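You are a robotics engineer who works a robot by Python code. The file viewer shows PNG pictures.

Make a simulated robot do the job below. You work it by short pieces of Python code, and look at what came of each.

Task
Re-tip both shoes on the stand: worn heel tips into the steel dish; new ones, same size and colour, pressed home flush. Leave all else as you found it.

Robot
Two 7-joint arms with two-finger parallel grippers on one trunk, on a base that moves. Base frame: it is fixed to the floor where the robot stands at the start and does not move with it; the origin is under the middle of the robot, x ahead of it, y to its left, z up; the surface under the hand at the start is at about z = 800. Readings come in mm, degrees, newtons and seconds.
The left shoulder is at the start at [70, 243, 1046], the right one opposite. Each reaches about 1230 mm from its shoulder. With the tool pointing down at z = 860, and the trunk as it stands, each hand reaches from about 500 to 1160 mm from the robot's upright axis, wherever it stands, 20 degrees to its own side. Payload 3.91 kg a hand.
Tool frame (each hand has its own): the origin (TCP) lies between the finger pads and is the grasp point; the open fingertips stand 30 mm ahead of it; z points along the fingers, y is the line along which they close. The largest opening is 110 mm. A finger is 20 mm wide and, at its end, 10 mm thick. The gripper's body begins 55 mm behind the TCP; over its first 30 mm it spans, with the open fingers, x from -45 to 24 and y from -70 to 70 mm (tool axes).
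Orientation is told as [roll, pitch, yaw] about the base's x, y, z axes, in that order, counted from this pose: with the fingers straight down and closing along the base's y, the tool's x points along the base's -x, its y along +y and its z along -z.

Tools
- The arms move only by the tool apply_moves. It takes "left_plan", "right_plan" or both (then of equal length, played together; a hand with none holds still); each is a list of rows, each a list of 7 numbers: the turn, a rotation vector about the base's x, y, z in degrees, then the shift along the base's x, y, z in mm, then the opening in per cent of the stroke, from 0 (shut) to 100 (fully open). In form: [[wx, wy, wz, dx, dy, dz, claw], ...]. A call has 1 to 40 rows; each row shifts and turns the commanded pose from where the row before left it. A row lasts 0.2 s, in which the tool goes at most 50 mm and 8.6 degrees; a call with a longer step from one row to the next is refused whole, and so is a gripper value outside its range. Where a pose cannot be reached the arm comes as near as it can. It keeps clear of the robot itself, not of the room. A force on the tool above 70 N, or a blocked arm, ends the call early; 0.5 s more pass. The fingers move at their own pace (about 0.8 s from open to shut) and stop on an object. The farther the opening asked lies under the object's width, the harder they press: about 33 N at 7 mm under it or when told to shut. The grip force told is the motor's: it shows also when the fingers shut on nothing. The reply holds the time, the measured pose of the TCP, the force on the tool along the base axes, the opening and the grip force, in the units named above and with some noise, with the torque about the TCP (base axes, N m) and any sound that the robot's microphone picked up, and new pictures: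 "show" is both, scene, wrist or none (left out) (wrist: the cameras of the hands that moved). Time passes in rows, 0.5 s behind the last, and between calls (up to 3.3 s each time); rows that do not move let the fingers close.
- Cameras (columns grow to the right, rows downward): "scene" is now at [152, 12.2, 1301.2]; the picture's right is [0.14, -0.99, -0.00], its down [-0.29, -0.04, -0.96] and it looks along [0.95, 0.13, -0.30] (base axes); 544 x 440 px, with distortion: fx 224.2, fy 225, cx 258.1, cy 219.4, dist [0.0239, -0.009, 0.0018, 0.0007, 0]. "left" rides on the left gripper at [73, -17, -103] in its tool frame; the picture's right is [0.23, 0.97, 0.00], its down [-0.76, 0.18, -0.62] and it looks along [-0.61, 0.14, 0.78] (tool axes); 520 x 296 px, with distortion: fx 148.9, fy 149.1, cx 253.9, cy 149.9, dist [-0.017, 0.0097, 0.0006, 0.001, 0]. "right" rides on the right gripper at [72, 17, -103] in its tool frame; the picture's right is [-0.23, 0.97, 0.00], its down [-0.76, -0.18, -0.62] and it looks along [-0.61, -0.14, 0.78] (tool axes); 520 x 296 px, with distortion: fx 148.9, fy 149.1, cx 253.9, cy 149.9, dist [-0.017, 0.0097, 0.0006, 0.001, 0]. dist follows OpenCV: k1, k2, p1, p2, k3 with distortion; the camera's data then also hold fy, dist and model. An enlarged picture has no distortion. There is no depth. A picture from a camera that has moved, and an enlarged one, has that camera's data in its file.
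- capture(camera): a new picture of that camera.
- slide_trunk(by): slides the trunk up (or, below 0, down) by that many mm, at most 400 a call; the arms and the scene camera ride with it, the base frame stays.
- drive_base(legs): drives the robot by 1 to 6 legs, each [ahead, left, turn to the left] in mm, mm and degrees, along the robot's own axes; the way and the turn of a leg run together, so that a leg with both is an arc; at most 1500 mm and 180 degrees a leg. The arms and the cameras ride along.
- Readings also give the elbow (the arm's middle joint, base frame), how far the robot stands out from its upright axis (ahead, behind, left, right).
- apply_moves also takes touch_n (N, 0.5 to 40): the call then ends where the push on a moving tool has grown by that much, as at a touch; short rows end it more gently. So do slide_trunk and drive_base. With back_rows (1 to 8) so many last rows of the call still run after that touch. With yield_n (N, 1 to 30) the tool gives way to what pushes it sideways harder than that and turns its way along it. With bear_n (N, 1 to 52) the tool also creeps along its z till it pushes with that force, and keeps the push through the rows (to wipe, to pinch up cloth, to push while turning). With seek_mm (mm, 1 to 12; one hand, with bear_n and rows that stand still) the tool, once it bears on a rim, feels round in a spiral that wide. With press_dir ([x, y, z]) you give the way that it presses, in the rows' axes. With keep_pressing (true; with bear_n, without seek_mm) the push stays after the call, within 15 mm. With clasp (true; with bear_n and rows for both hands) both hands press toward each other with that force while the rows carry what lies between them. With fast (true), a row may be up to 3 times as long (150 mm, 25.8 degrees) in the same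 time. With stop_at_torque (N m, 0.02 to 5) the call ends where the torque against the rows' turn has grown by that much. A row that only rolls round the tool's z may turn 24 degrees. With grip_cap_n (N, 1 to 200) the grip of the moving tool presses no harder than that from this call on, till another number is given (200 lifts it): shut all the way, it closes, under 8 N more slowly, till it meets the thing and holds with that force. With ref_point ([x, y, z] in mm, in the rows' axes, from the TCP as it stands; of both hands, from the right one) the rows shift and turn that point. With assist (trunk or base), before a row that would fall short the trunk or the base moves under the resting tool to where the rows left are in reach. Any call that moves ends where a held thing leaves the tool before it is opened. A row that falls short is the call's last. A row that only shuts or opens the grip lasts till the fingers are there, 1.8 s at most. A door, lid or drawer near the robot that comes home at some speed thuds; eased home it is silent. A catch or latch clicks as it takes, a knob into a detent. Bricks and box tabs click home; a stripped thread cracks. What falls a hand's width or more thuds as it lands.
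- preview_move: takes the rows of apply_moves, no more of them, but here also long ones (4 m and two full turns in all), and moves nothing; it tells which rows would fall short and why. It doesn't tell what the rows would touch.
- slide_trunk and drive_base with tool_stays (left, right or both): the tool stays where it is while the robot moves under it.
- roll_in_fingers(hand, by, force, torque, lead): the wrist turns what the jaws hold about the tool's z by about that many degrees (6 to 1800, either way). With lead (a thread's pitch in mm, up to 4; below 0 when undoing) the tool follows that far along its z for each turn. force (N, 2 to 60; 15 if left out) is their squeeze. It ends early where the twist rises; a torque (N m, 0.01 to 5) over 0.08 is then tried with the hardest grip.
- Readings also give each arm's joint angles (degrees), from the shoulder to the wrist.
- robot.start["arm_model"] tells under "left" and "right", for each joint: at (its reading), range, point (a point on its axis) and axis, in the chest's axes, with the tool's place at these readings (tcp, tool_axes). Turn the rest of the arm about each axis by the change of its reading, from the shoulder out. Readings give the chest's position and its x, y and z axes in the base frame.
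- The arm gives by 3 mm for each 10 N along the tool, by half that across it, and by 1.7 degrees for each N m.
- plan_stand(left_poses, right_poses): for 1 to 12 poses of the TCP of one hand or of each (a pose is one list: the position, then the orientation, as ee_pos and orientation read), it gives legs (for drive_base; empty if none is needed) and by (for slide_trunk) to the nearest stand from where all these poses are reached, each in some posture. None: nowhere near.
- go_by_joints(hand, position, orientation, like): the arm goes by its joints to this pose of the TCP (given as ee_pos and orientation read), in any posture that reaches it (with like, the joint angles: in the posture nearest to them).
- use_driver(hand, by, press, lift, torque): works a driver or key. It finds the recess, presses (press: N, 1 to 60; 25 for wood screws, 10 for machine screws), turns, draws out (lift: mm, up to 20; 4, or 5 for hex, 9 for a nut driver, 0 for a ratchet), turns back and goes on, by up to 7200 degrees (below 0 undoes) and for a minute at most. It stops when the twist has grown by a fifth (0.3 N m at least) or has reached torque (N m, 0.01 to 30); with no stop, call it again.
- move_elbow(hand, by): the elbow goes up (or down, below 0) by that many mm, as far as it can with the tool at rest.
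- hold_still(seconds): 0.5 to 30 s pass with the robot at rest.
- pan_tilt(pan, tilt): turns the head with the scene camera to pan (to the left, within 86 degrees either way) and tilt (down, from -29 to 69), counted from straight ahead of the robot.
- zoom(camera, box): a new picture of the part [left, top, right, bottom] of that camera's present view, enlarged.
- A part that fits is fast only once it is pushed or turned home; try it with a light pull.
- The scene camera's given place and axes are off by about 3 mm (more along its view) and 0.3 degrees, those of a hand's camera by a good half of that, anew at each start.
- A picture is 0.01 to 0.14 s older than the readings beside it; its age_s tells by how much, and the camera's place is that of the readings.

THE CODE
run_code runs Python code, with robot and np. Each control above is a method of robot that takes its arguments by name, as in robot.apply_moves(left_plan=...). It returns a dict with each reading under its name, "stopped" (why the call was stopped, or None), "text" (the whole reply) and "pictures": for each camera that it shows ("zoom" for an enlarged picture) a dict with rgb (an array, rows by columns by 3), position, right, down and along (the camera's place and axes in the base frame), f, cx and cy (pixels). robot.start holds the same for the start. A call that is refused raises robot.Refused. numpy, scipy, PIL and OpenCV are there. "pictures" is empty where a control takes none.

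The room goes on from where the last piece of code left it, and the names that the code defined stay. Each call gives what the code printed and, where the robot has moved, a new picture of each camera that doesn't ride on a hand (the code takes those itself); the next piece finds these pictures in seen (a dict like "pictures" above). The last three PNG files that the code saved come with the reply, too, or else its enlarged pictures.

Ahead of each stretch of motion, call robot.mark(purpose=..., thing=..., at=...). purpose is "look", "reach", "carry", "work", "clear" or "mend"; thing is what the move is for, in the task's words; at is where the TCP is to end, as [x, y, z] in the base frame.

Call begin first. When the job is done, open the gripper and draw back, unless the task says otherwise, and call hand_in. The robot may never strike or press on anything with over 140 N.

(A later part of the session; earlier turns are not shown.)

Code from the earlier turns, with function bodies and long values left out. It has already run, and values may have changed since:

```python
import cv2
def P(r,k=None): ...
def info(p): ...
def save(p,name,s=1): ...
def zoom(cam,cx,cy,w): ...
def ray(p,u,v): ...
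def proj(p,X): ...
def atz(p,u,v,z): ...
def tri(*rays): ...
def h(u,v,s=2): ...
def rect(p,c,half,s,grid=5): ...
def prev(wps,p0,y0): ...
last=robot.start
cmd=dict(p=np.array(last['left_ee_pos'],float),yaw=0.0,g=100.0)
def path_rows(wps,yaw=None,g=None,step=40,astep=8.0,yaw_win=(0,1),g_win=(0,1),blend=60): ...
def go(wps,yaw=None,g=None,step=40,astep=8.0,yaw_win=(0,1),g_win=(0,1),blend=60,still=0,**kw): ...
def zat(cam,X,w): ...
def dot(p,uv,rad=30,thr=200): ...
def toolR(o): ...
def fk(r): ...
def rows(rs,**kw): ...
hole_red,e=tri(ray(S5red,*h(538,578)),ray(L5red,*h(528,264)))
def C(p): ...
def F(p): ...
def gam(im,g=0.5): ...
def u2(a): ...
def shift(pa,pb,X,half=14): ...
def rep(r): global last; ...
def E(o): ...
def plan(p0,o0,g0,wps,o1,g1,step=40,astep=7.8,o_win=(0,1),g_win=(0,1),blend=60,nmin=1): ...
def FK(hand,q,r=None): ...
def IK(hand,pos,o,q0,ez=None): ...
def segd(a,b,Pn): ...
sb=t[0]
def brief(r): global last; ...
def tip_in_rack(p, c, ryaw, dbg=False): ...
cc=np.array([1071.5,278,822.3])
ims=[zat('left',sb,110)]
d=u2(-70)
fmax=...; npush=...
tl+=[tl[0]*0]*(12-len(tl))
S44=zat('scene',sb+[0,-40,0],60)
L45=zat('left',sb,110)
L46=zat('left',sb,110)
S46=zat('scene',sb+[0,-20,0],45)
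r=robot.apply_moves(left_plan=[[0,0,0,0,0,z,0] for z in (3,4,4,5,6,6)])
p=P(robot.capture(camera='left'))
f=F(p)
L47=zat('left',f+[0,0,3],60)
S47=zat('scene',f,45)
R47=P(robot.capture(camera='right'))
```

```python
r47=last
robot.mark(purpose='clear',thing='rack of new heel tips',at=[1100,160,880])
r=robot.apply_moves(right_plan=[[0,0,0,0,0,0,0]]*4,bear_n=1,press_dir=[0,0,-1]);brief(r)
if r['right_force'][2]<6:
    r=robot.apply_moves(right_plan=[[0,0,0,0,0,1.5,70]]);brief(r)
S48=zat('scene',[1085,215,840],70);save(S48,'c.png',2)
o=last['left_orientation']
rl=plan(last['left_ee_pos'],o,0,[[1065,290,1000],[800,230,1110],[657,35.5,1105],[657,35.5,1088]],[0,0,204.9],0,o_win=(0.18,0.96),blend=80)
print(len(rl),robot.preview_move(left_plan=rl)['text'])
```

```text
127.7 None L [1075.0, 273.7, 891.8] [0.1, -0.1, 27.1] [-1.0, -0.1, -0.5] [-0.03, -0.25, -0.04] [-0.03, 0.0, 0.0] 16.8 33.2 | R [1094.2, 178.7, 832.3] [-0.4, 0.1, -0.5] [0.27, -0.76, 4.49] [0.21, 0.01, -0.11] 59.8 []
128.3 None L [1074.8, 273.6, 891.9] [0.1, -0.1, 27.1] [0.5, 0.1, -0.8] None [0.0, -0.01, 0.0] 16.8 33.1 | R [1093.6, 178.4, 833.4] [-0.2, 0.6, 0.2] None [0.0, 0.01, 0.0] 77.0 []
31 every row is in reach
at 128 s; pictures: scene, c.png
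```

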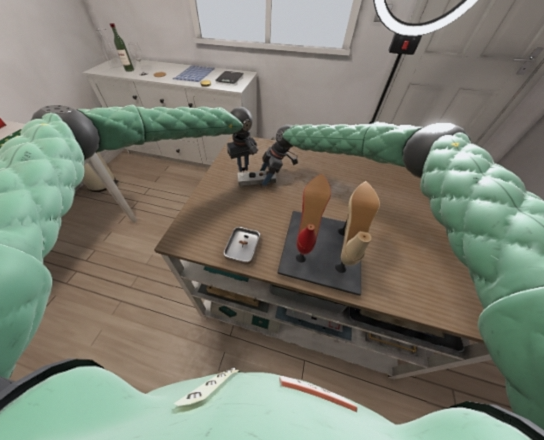

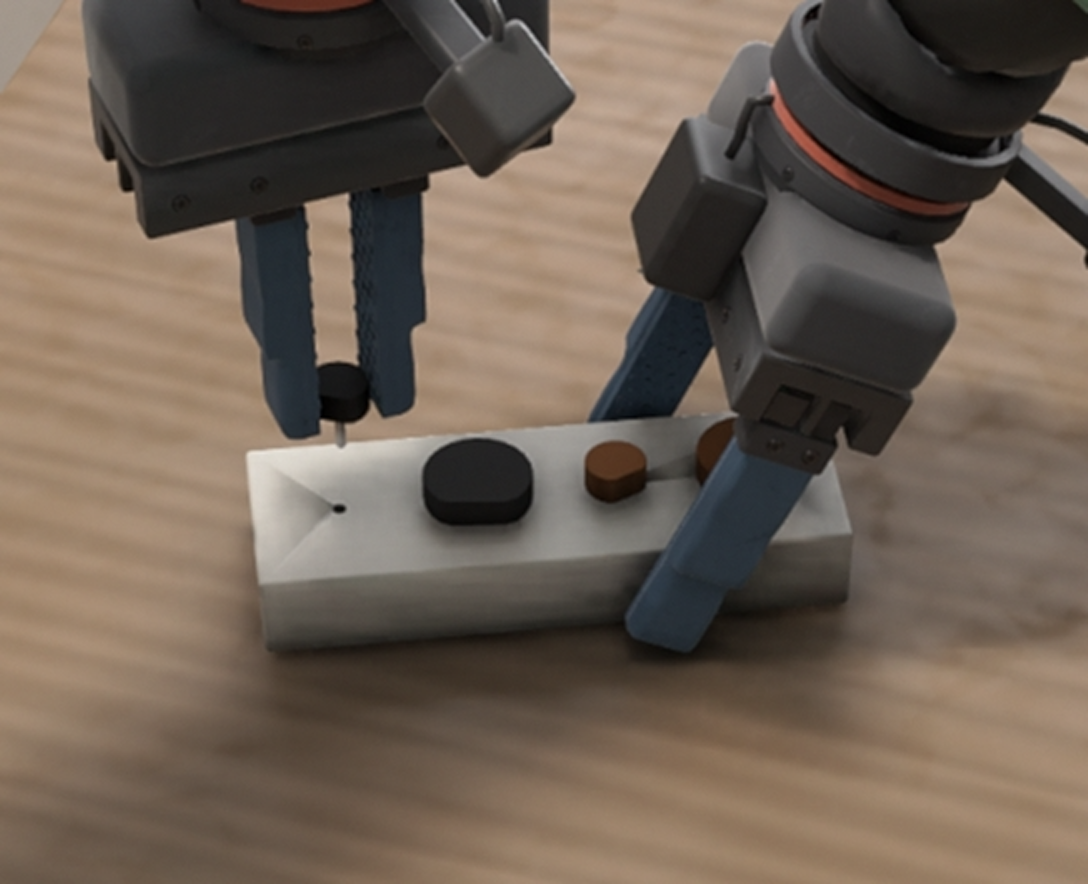

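```python
rl=plan(last['left_ee_pos'],last['left_orientation'],0,[[1065,290,1000],[800,230,1110],[659.5,36,1105],[659.5,36,1086]],[0,0,204.9],0,o_win=(0.18,0.96),blend=80)
pr=np.array(last['right_ee_pos']);orr=last['right_orientation'];tzr=toolR(orr)[:,2]
ra=plan(pr,orr,70,[pr-60*tzr],orr,70,step=15)
rb=plan(pr-60*tzr,orr,70,[[1099,162,880]],[0,0,60],36,astep=5)
rr=ra+[[0,0,0,0,0,0,70]]*(len(rl)-len(ra)-len(rb)-4)+rb+[[0,0,0,0,0,0,36]]*4
print(len(rl),len(ra),len(rb));pv=robot.preview_move(left_plan=rl,right_plan=rr)['text'];print(pv);assert 'every' in pv and len(rl)-len(rb)-4>=12
robot.mark(purpose='carry',thing='new small black heel tip to the red shoe',at=[659.5,36,1086])
r=robot.apply_moves(left_plan=rl,right_plan=rr);rep(r);r49=r
L49=zat('left',hole_red+[0,0,15],86);save(gam(L49['rgb'],0.7),'b.png',2)
S49=zat('scene',hole_red+[0,0,15],45);save(S49,'c.png',2);f=F(L49);print(f)
save(gam(np.hstack([rect(L49,f+[0,0,7],25,12),rect(L49,hole_red,25,12)]),0.7),'a.png')
```

```text
31 6 12
every row is in reach
{'stopped': None, 't': 135.0, 'left_ee_pos': [660.5, 35.3, 1083.8], 'left_orientation': [0.1, -0.1, -155.1], 'left_force': [0.1, 0.3, 0.3], 'left_torque': [0.0, 0.03, 0.03], 'left_opening': 16.8, 'left_gripper_force': 33.5, 'left_joint angles': [100.1, 19.9, -98.6, 125.5, -85.8, 80.4, 129.5], 'left_elbow': [734.3, 522.7, 1363.4], 'chest position': [164.2, 129.1, 1275.3]}
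{'right_ee_pos': [1100.5, 161.3, 879.7], 'right_orientation': [0.3, 0.4, 60.4], 'right_force': [-0.4, -0.3, -0.3], 'right_torque': [0.0, -0.01, 0.01], 'right_opening': 41.1, 'right_gripper_force': 0.1, 'right_joint angles': [94.5, 6.9, -125.0, 61.4, 112.1, -62.8, -12.6], 'right_elbow': [762.0, -148.1, 1296.6]}
  > left joints allow a turn about the tool's z of: [300.0, -40.0]
  > right joints allow a turn about the tool's z of: [190.0, -160.0]
[ 657.89   36.78 1051.16]
at 135 s; pictures: scene, b.png, c.png, a.png
```

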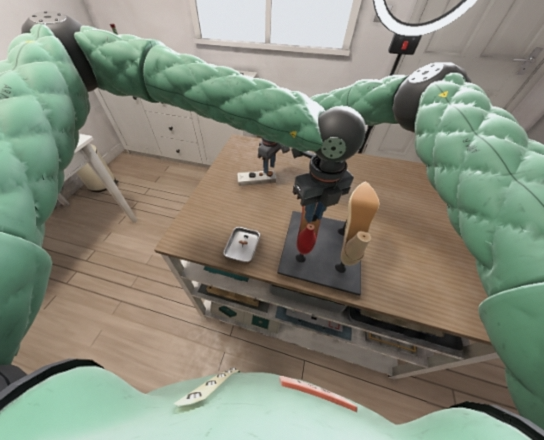

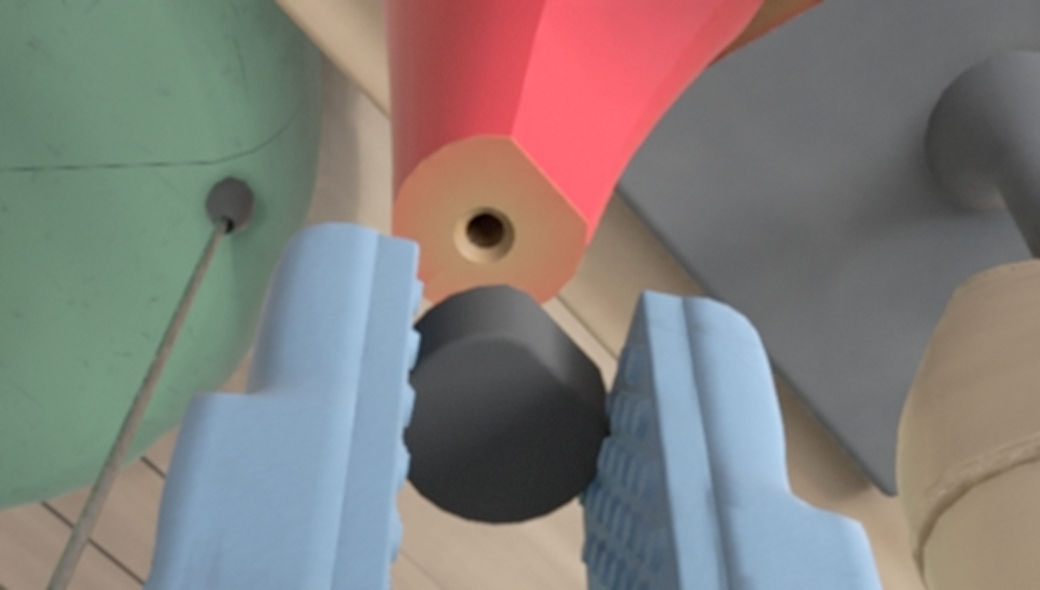

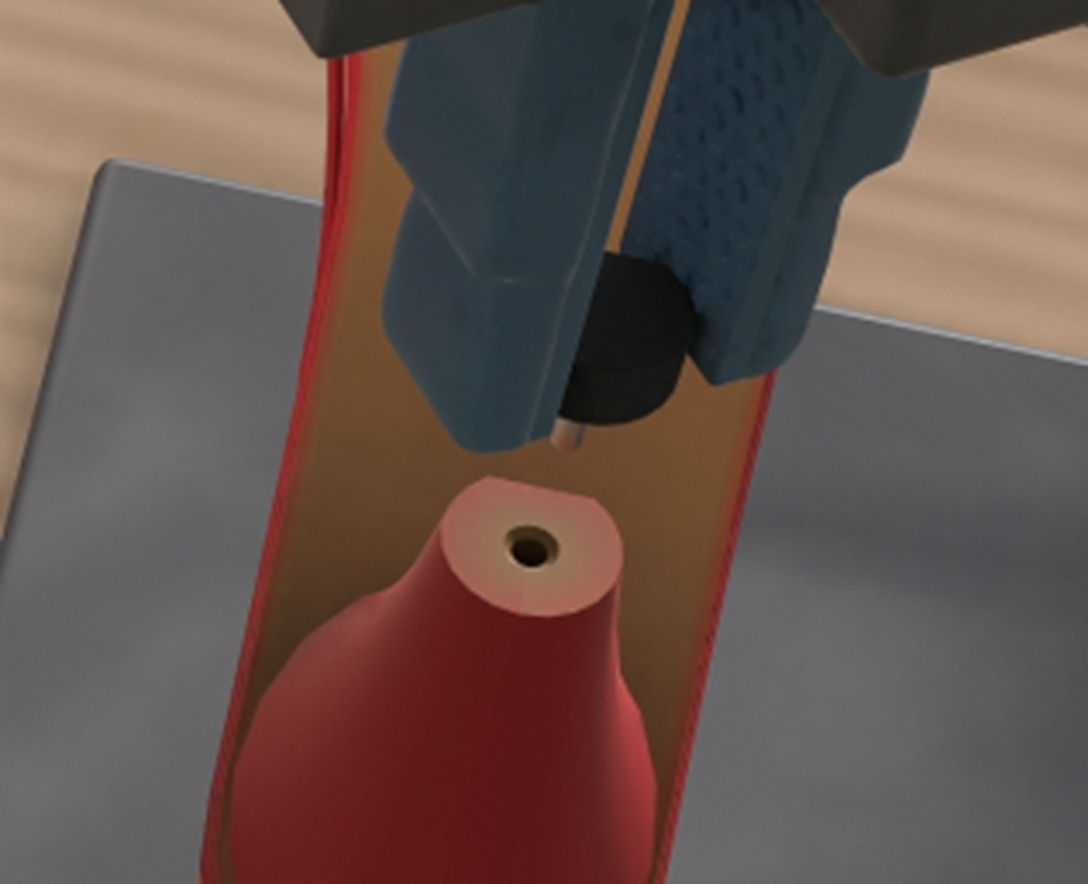

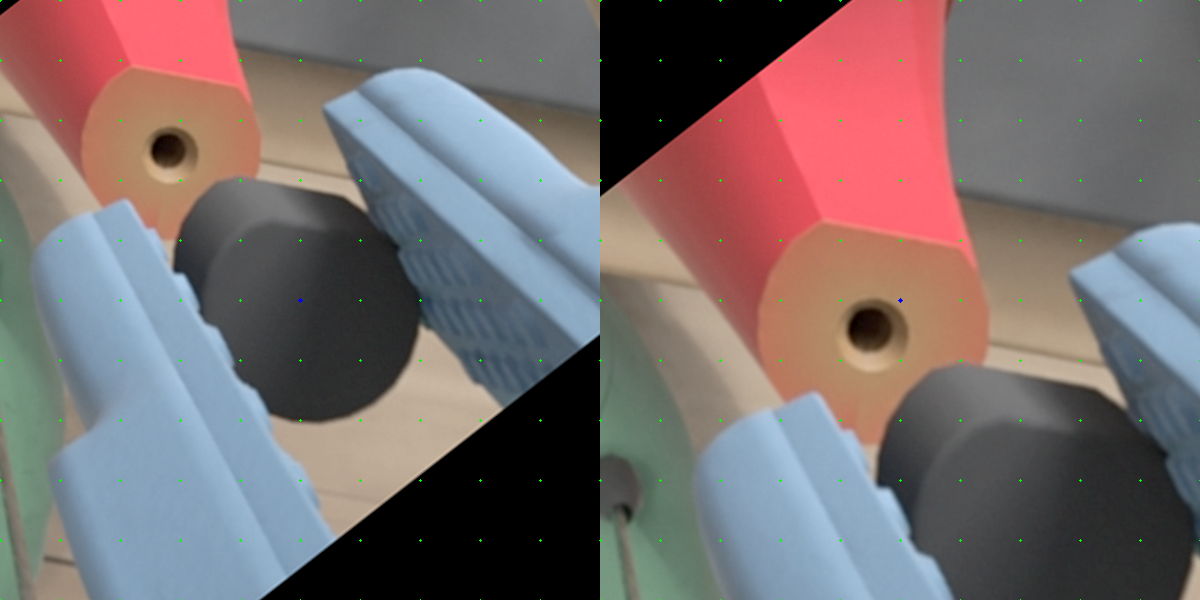

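```python
H,e=tri(ray(S49,*h(532,546)),ray(L49,*h(484,235)));print(H,e)
Hl=atz(L49,*h(484,235),1022);print('hole by hand cam',Hl)
def fixcam(p,X,uv):
    # shift a picture's camera so that the point X falls on uv
    o,d=ray(p,*uv);q=dict(p);X=np.array(X);q['position']=o+(X-(o+d*((X-o)@d)));return q
S49c=fixcam(S49,Hl,h(532,546))
top=np.array([656.7,35.8,1058.2])
print('top',tri(ray(S49c,*h(619,312)),ray(L49,*proj(L49,top))))
for z in (1032,1033,1034,1035): print(atz(S49c,*h(563,440),z))
im=cv2.resize(gam(S49['rgb'],0.55),None,fx=2,fy=2,interpolation=cv2.INTER_CUBIC)
def Dpts(c,r,yaw,n=48):
    a=np.linspace(0,2*np.pi,n);x=np.minimum(r*np.cos(a),0.8*r);y=r*np.sin(a)
    return np.array(c)+x[:,None]*u2(yaw)+y[:,None]*u2(yaw+90)
for dz,rr_ in ((0,9),(-8,9),(-25,1.5)):
    for u in proj(S49c,Dpts(top+[0,0,dz],rr_,-10.5)): cv2.circle(im,(int(u[0]*2+1),int(u[1]*2+1)),1,(0,255,0),-1)
save(im[200:650,400:800],'a.png',2)
```

```text
[ 655.96   35.7  1021.44] [1.71, 1.71]
hole by hand cam [ 656.27   37.63 1022.  ]
top (array([ 657.28,   35.91, 1059.45]), [0.33, 0.33])
[ 662.84   35.79 1032.  ]
[ 662.01   36.03 1033.  ]
[ 661.19   36.26 1034.  ]
[ 660.37   36.5  1035.  ]
at 135 s; pictures: a.png
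```

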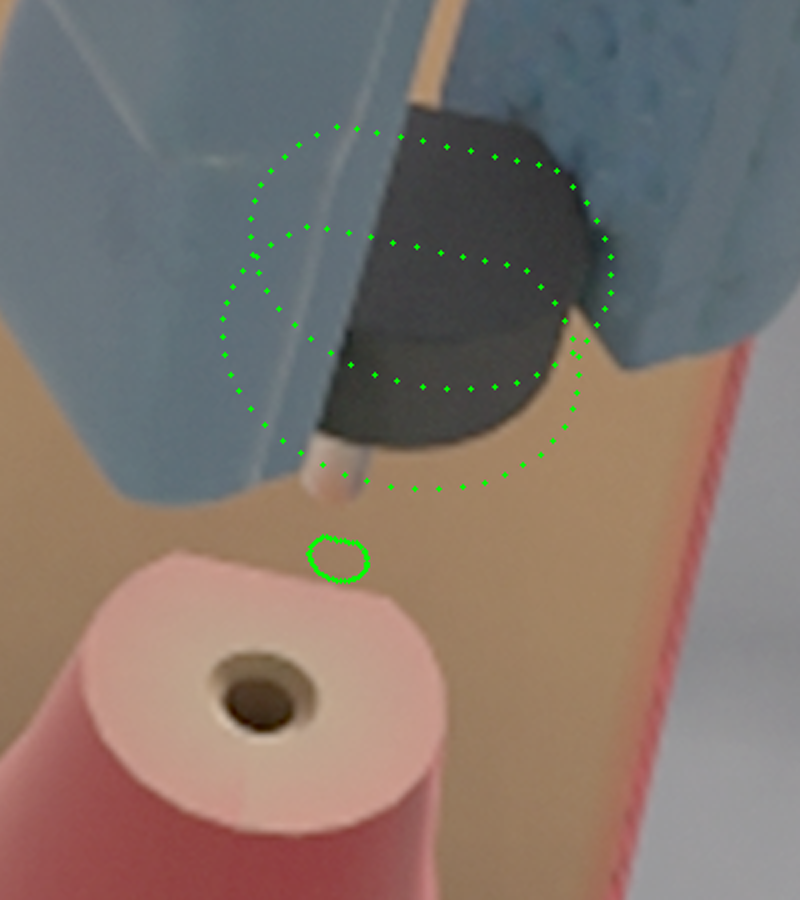

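```python
print('finger corner',tri(ray(S49c,*h(716,384)),ray(L49,*h(583,493))))
top=atz(L49,*proj(L49,top),1060.55);print(top)
# pin end in the hand camera's frame from the two scene views
t47=atz(L47,*proj(L47,L47['position']+C(L47)@(C(L49).T@(top-L49['position']))),0) 
top47=L47['position']+C(L47)@(C(L49).T@(top-L49['position']))
S47c=fixcam(S47,top47,h(552,418))
def toH(p,r_): return (C(p).T@(r_[0]-p['position']),C(p).T@r_[1])
pe,e=tri(toH(L47,ray(S47c,*h(556,514))),toH(L49,ray(S49c,*h(565,441))))
pe=L49['position']+C(L49)@pe;print(pe,e,pe-top)
im=cv2.resize(gam(S47['rgb'],0.55),None,fx=2,fy=2,interpolation=cv2.INTER_CUBIC)
for dz,rr_ in ((0,9),(-8,9),(-22,1.5)):
    for u in proj(S47c,Dpts(top47+[0,0,dz],rr_,171.5,24)): cv2.circle(im,(int(u[0]*2+1),int(u[1]*2+1)),0,(0,255,0),-1)
save(im[360:560,470:640],'a.png',4)
im=cv2.resize(gam(S49['rgb'],0.55),None,fx=2,fy=2,interpolation=cv2.INTER_CUBIC)
for dz,rr_ in ((0,9),(-8,9),(-22,1.5)):
    for u in proj(S49c,Dpts(top+[0,0,dz],rr_,-10.5)): cv2.circle(im,(int(u[0]*2+1),int(u[1]*2+1)),0,(0,255,0),-1)
save(im[200:650,400:800],'b.png',2)
```

```text
finger corner (array([ 654.08,   24.68, 1053.29]), [0.23, 0.23])
[ 657.83   36.67 1060.55]
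[ 657.54   36.67 1038.49] [0.44, 0.44] [ -0.29   0.   -22.06]
at 135 s; pictures: a.png, b.png
```

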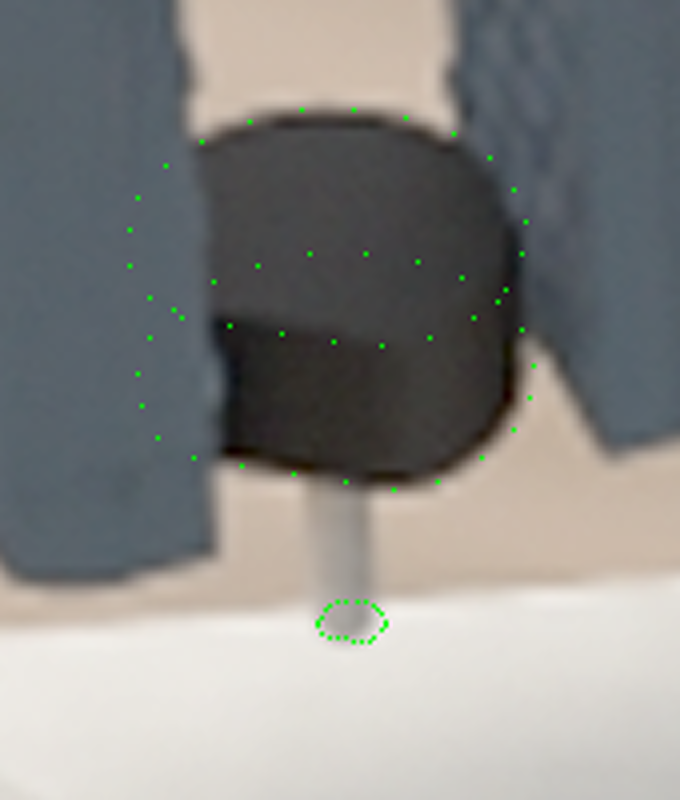

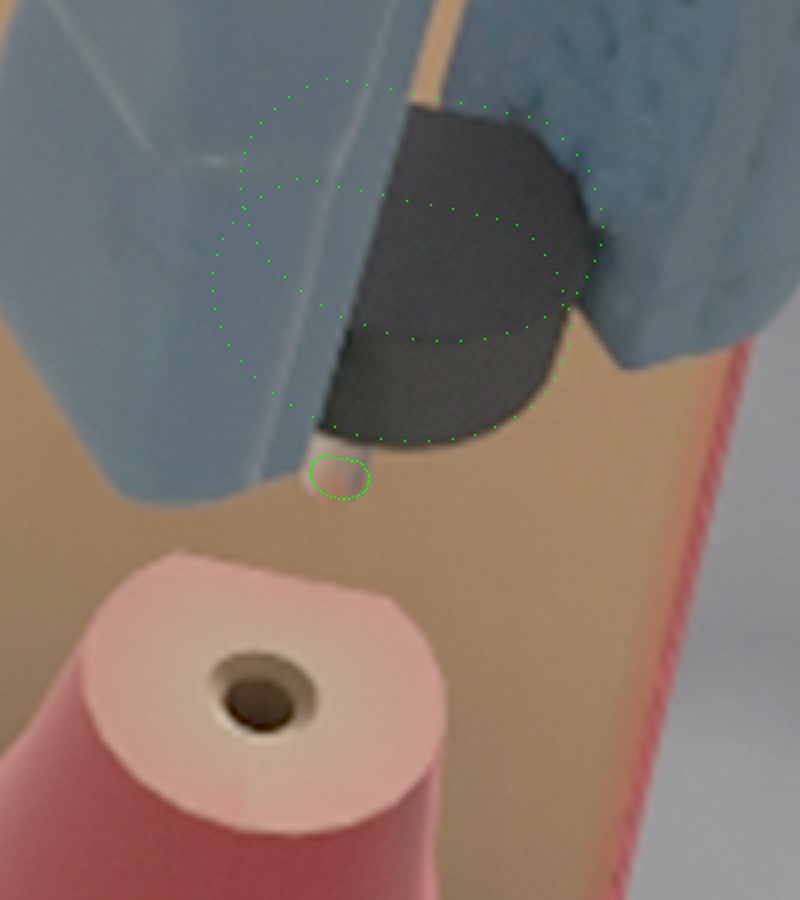

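```python
topH=C(L49).T@(top-L49['position']);peH=C(L49).T@(pe-L49['position'])
r=robot.apply_moves(left_plan=[[0,0,0,-0.8,0.5,-5,0],[0,0,0,-0.5,0.4,-5,0],[0,0,0,0,0,-3,0],[0,0,0,0,0,-1,0],[0,0,0,0,0,0,0]]);brief(r)
L50=zat('left',hole_red+[0,0,10],60);save(gam(L50['rgb'],0.7),'b.png',2)
S50=zat('scene',hole_red+[0,0,10],45);save(gam(S50['rgb'],0.7),'c.png',2)
print(L50['position']+C(L50)@peH)
save(gam(rect(L50,Hl,20,20),0.7),'a.png')
```

```text
136.0 None L [659.1, 35.8, 1071.4] [0.1, -0.1, -155.1] [-0.4, -0.2, -0.1] None [0.0, -0.01, 0.0] 16.8 33.0 | R [1100.3, 161.1, 879.9] [0.1, -0.2, 0.0] None [-0.02, -0.01, 0.02] 41.1 []
[ 657.82   36.37 1025.89]
at 136 s; pictures: scene, b.png, c.png, a.png
```

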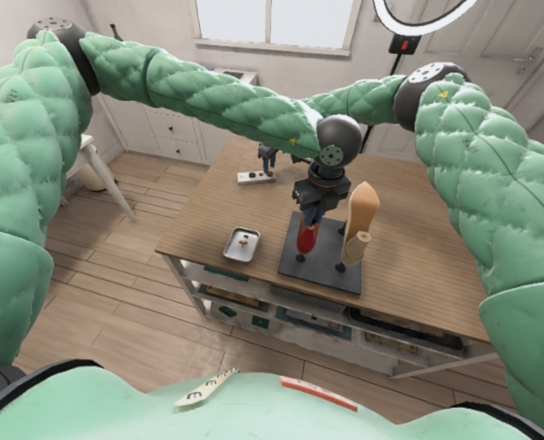

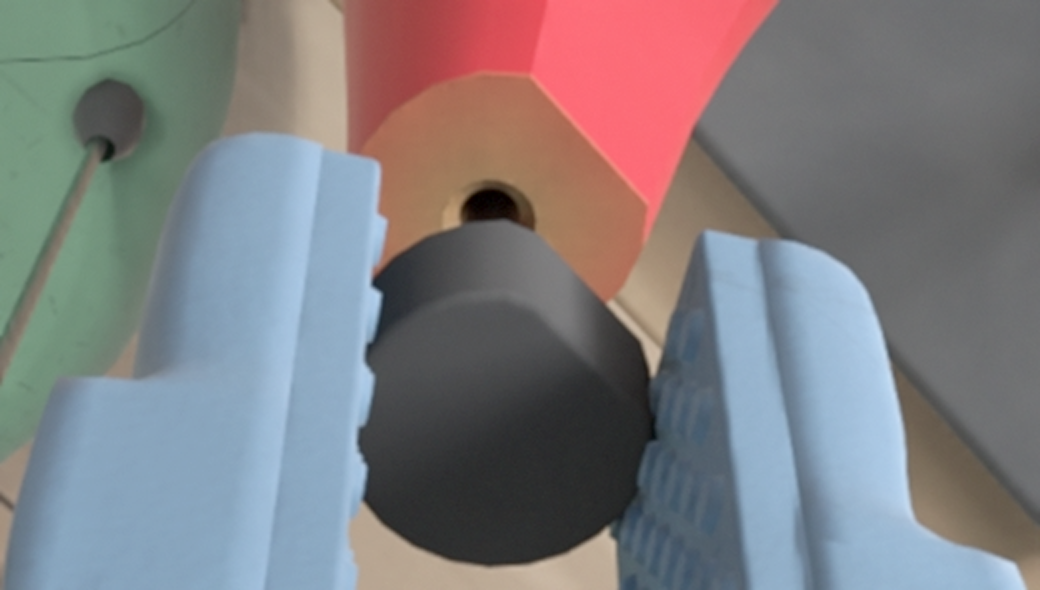

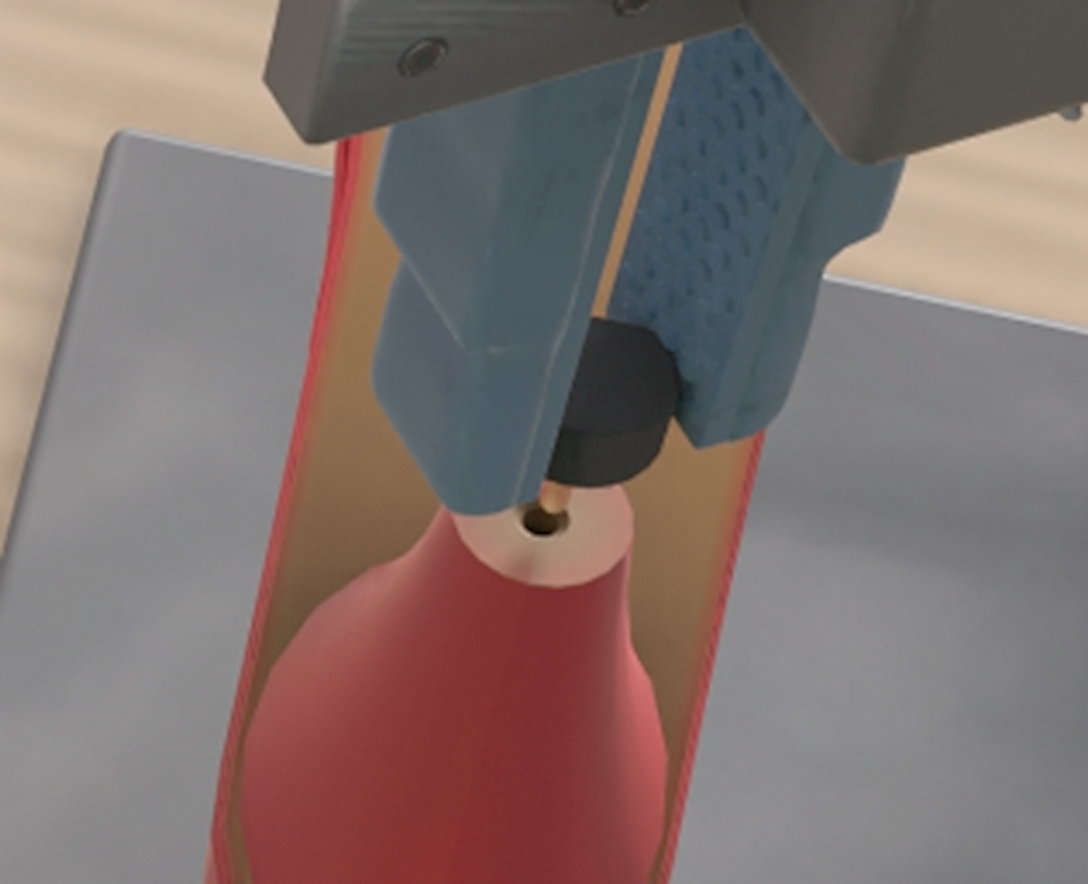

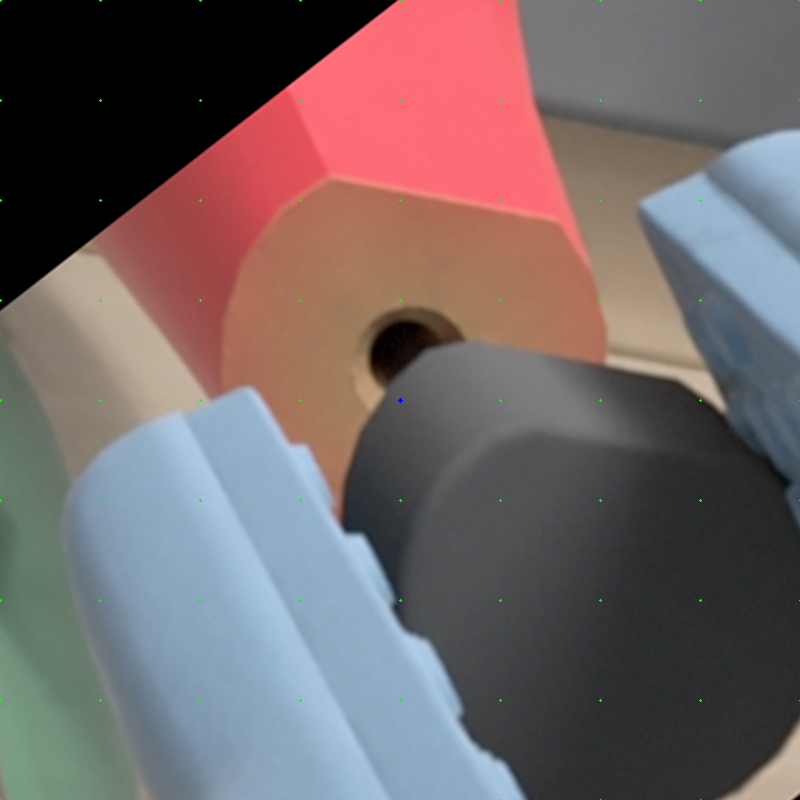

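```python
robot.mark(purpose='work',thing='press the new small black heel tip home in the red shoe',at=[659.5,36.3,1054.5])
r=robot.apply_moves(left_plan=[[0,0,0,0.4,0.5,-1,0]]+[[0,0,0,0,0,-1.5,0]]*6,touch_n=6);brief(r)
L51=zat('left',hole_red+[0,0,5],60);save(gam(L51['rgb'],0.7),'b.png',2)
S51=zat('scene',hole_red+[0,0,5],45);save(gam(S51['rgb'],0.7),'c.png',2)
```

```text
137.8 None L [659.1, 36.5, 1062.0] [0.0, -0.2, -155.1] [-1.3, 1.1, 3.2] None [0.03, 0.07, 0.0] 16.8 33.2 | R [1100.4, 161.3, 879.7] [0.0, 0.1, 0.6] None [-0.01, -0.01, 0.02] 41.1 []
at 138 s; pictures: scene, b.png, c.png
```

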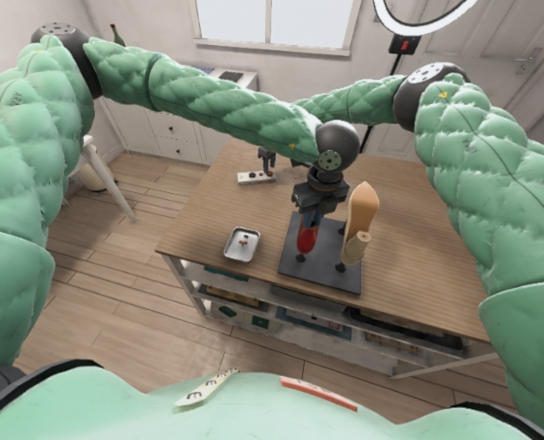

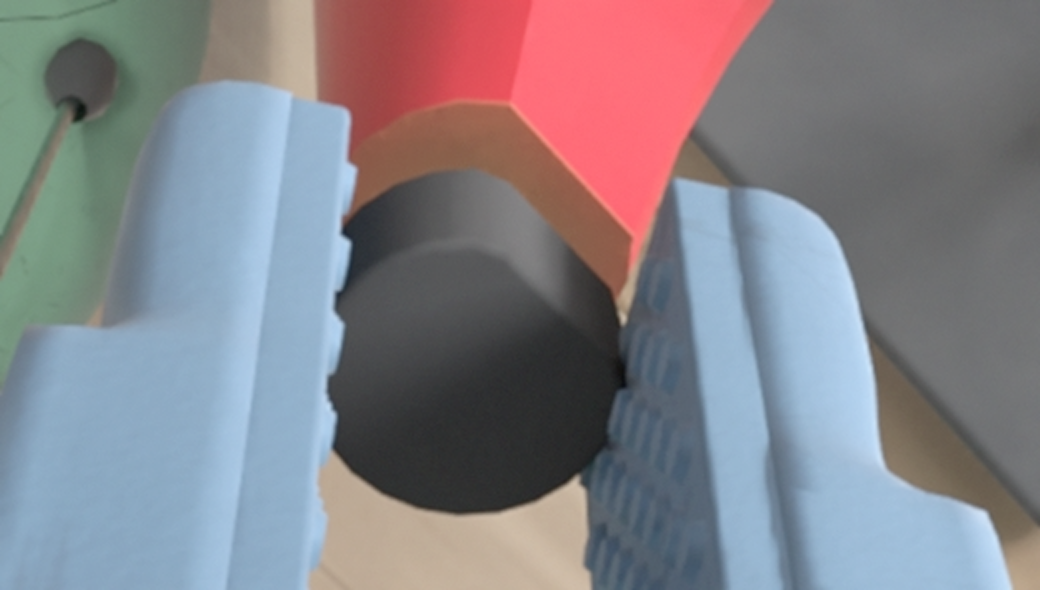

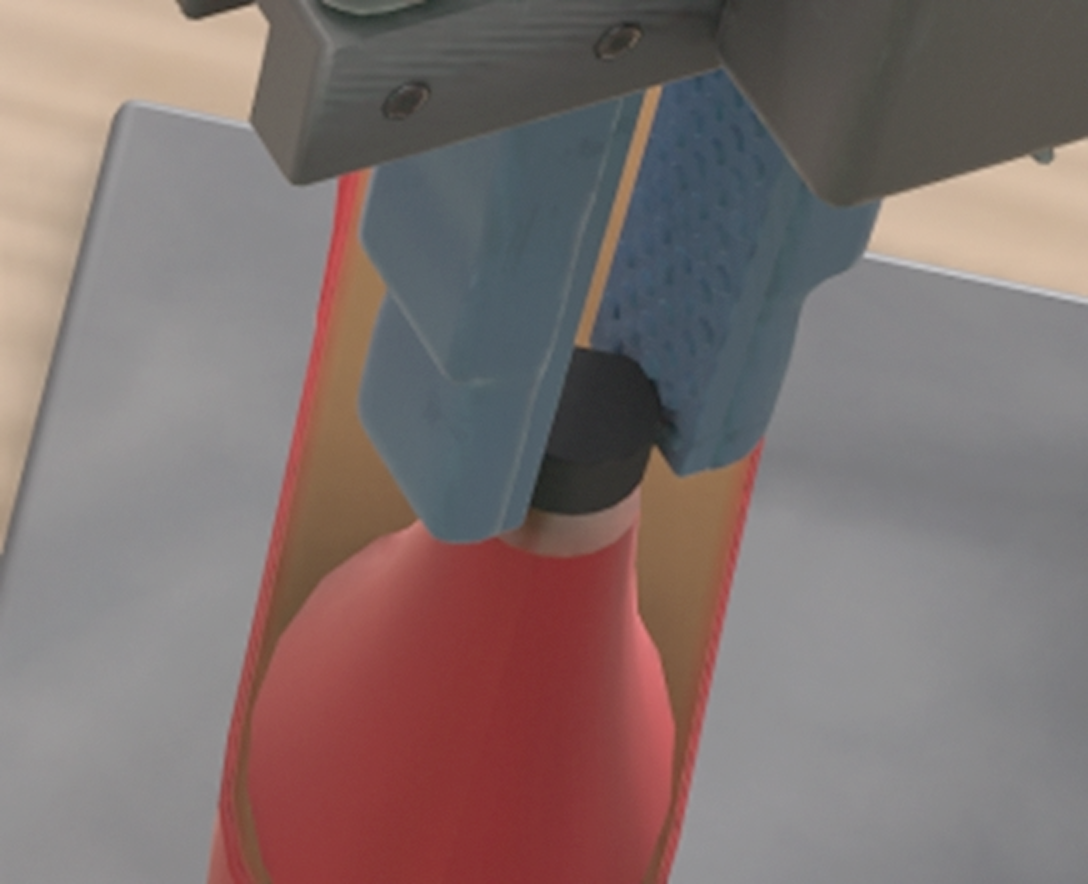

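```python
for i,dz in enumerate((5,3,3,2.5,2)):
    f=np.array(last['left_force']);s=np.clip(0.2*f[:2],-0.6,0.6)
    r=robot.apply_moves(left_plan=[[0,0,0,float(s[0]/3),float(s[1]/3),-dz/3,0]]*3);brief(r)
    if r['stopped'] or r['left_force'][2]>20: break
L52=zat('left',hole_red+[0,0,5],60);save(gam(L52['rgb'],0.7),'b.png',2)
S52=zat('scene',hole_red+[0,0,5],45);save(gam(S52['rgb'],0.7),'c.png',2)
```

```text
138.7 None L [658.0, 36.8, 1060.9] [0.3, -0.1, -155.1] [2.3, -1.3, 11.0] None [-0.02, -0.08, -0.02] 16.8 33.2 | R [1100.3, 161.0, 879.8] [0.2, 0.2, -0.1] None [0.02, -0.01, 0.03] 41.1 []
139.6 None L [658.4, 36.2, 1056.3] [0.3, -0.3, -155.0] [-2.3, -0.2, 10.0] None [-0.04, 0.09, -0.01] 16.8 32.9 | R [1100.3, 161.1, 879.6] [-0.4, -0.2, -0.7] None [-0.01, 0.01, -0.04] 41.1 ['heard: snap']
140.4 None L [659.2, 36.6, 1055.9] [0.2, 0.0, -155.2] [2.1, -0.4, 14.0] None [0.0, -0.04, -0.01] 16.8 32.9 | R [1100.4, 161.2, 879.9] [0.5, -1.4, -0.7] None [0.0, 0.01, 0.01] 41.1 []
141.3 None L [659.2, 36.5, 1055.9] [0.2, 0.0, -155.2] [3.4, 3.4, 22.6] None [0.13, -0.08, -0.03] 16.8 32.8 | R [1100.2, 161.3, 880.1] [0.3, -0.6, -0.4] None [0.02, 0.0, 0.03] 41.1 []
at 141 s; pictures: scene, b.png, c.png
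```

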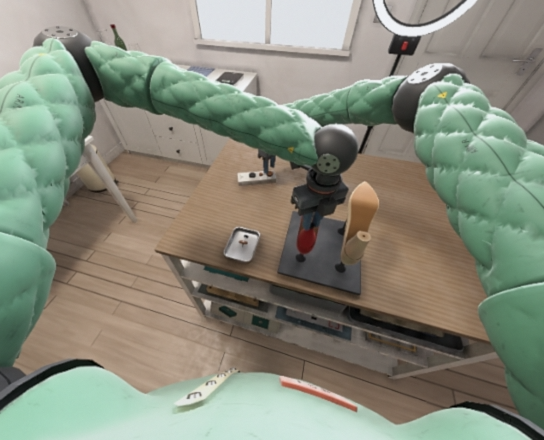

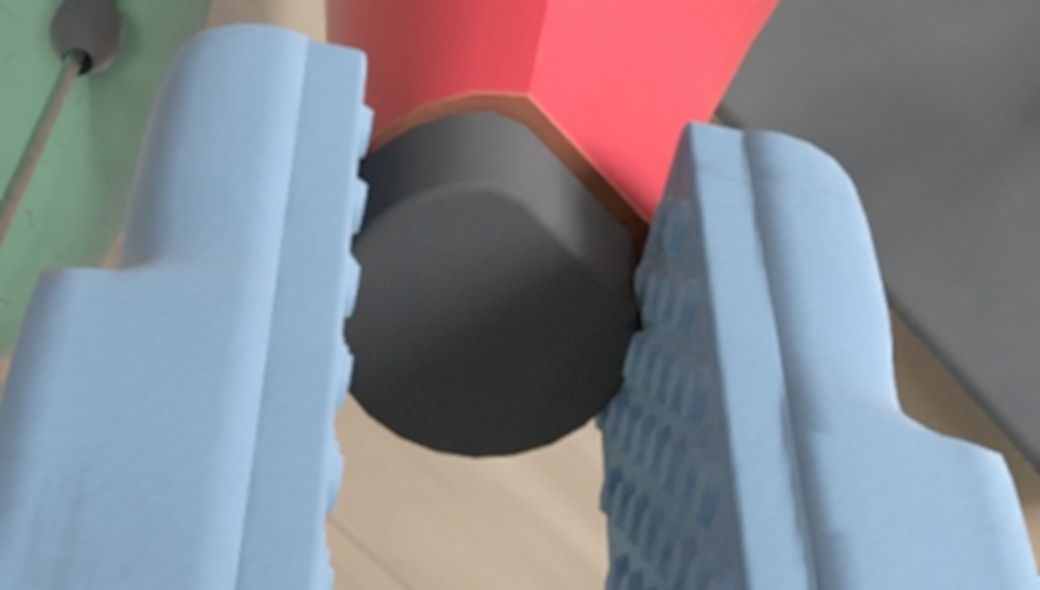

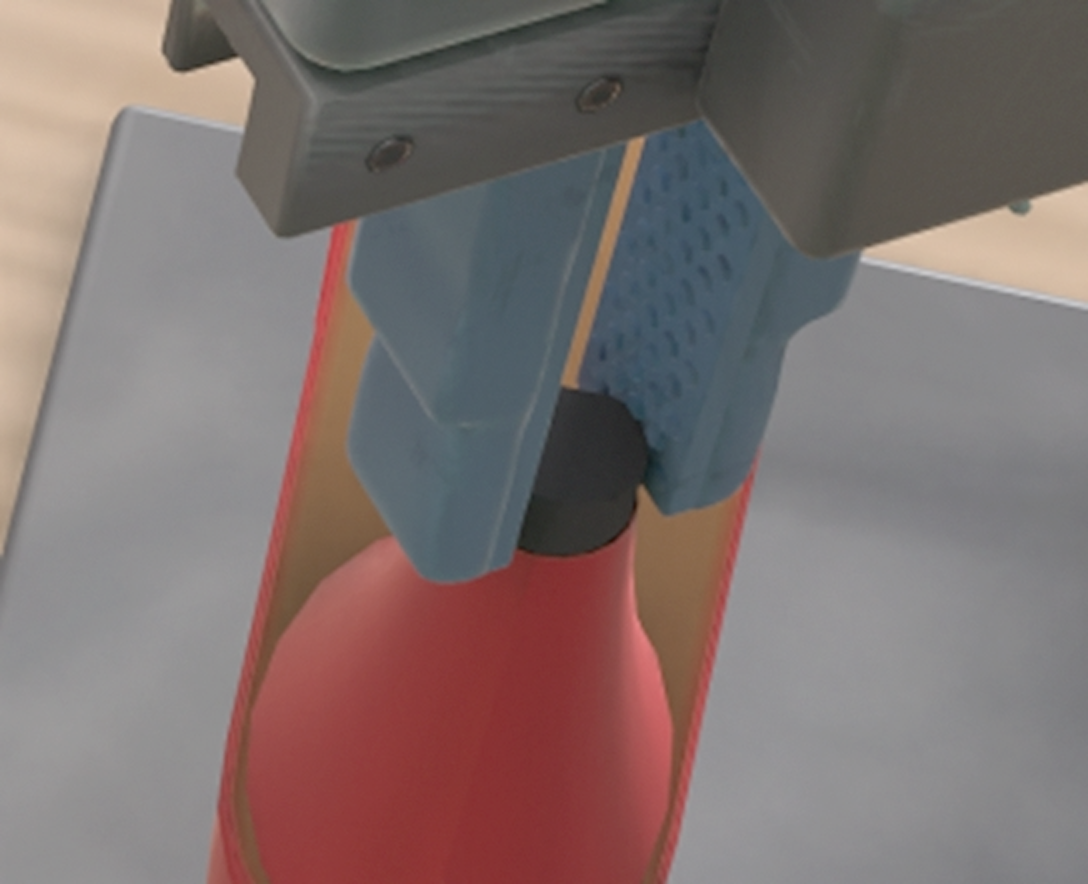

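```python
robot.mark(purpose='work',thing='check the new heel tip of the red shoe with a light pull',at=[659.2,36.5,1056])
r=robot.apply_moves(left_plan=[[0,0,0,0.1,0.1,2,0]]*3+[[0,0,0,0,0,0,0]]*2);brief(r)
for i in range(4):
    fz=last['left_mean force'][2]
    if fz<-3.3: break
    r=robot.apply_moves(left_plan=[[0,0,0,0,0,float(np.clip((fz+4.3)*0.25,0.4,1.6)),0]]+[[0,0,0,0,0,0,0]]*2);brief(r)
L53=zat('left',hole_red+[0,0,5],60);S53=zat('scene',hole_red+[0,0,5],45)
save(gam(np.hstack([L52['rgb'],L53['rgb']]),0.7),'b.png');save(gam(np.hstack([S52['rgb'],S53['rgb']]),0.7),'c.png')
```

```text
142.4 None L [659.4, 36.5, 1055.9] [0.1, -0.1, -155.1] [-1.0, -1.5, 5.1] [-1.09, -1.22, 5.85] [0.02, 0.03, 0.0] 16.8 33.0 | R [1100.4, 160.9, 880.1] [0.3, 0.7, -0.2] [0.15, -0.09, -0.16] [-0.03, -0.01, 0.01] 41.1 []
143.1 None L [659.4, 36.5, 1055.9] [0.1, -0.1, -155.1] [-1.2, -1.9, -0.6] [-1.52, -1.01, 0.35] [-0.06, 0.01, 0.02] 16.8 33.1 | R [1100.4, 160.8, 880.1] [-0.8, -0.1, 0.3] [-0.26, -0.01, 0.0] [0.0, -0.05, -0.01] 41.1 []
143.8 None L [659.4, 36.5, 1055.9] [0.1, -0.1, -155.1] [-2.1, -1.7, -3.3] [-1.39, -1.28, -2.72] [0.0, -0.01, 0.0] 16.8 32.8 | R [1100.4, 160.8, 880.1] [0.2, -0.3, -0.2] [0.33, 0.07, 0.1] [-0.04, -0.02, -0.05] 41.1 []
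144.5 None L [659.4, 36.5, 1055.9] [0.1, -0.1, -155.1] [-1.1, -1.9, -5.7] [-1.78, -2.16, -4.78] [-0.09, 0.04, -0.01] 16.8 32.9 | R [1100.5, 160.8, 879.8] [0.5, -0.4, -1.0] [0.0, 0.34, 0.0] [0.02, -0.05, 0.03] 41.1 []
at 145 s; pictures: scene, b.png, c.png
```

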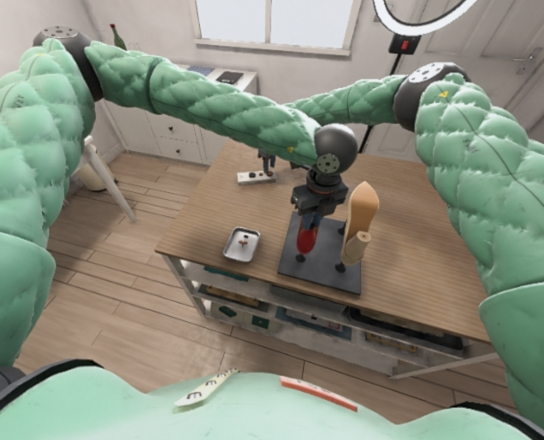

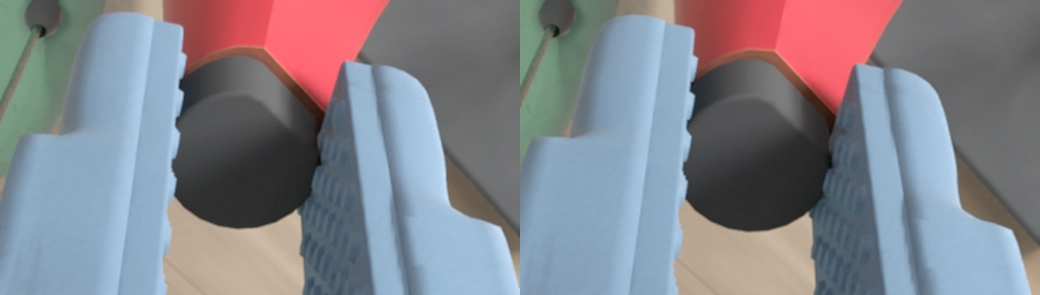

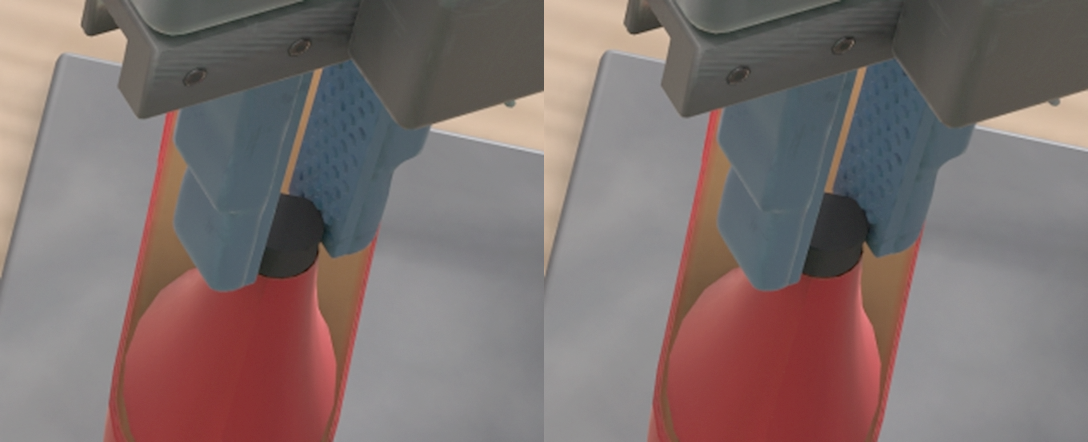

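```python
robot.mark(purpose='clear',thing='red shoe with its new heel tip',at=[690,265,1150])
r=robot.apply_moves(left_plan=[[0,0,0,0,0,-1.2,0],[0,0,0,0,0,0,45]]);brief(r)
L54=zat('left',hole_red+[0,0,5],60)
p0=np.array(r['left_ee_pos'])
rl=plan(p0,[0,0,204.9],45,[p0+[0,0,70],[690,265,1150]],[0,0,178],100,o_win=(0.2,1),g_win=(0.2,1),blend=40)
r=robot.apply_moves(left_plan=rl);brief(r)
S55=zat('scene',hole_red+[0,0,5],45);L55=zat('left',hole_red+[0,0,5],60)
save(gam(np.hstack([S55['rgb'][70:365],L55['rgb'][:295]]),0.8),'a.png')
lt=np.array([1099,162,830.5])
R55=zat('right',lt+[0,0,5],86);save(R55,'b.png',2)
S55r=zat('scene',lt+[0,0,5],45);save(S55r,'c.png',2)
```

```text
146.0 None L [658.8, 37.0, 1054.7] [0.1, -0.2, -155.1] [0.4, -0.3, -0.3] None [0.0, -0.02, 0.02] 49.7 0.0 | R [1100.4, 161.0, 879.9] [0.0, 0.0, -0.1] None [-0.01, -0.01, 0.02] 41.1 []
148.4 None L [689.4, 265.6, 1150.4] [0.1, 0.2, 177.9] [-0.4, -0.3, 0.6] None [-0.03, 0.0, 0.0] 109.8 0.1 | R [1100.6, 161.4, 879.5] [-0.2, -0.1, -1.5] None [0.01, -0.01, 0.02] 41.1 []
at 148 s; pictures: scene, a.png, b.png, c.png
```

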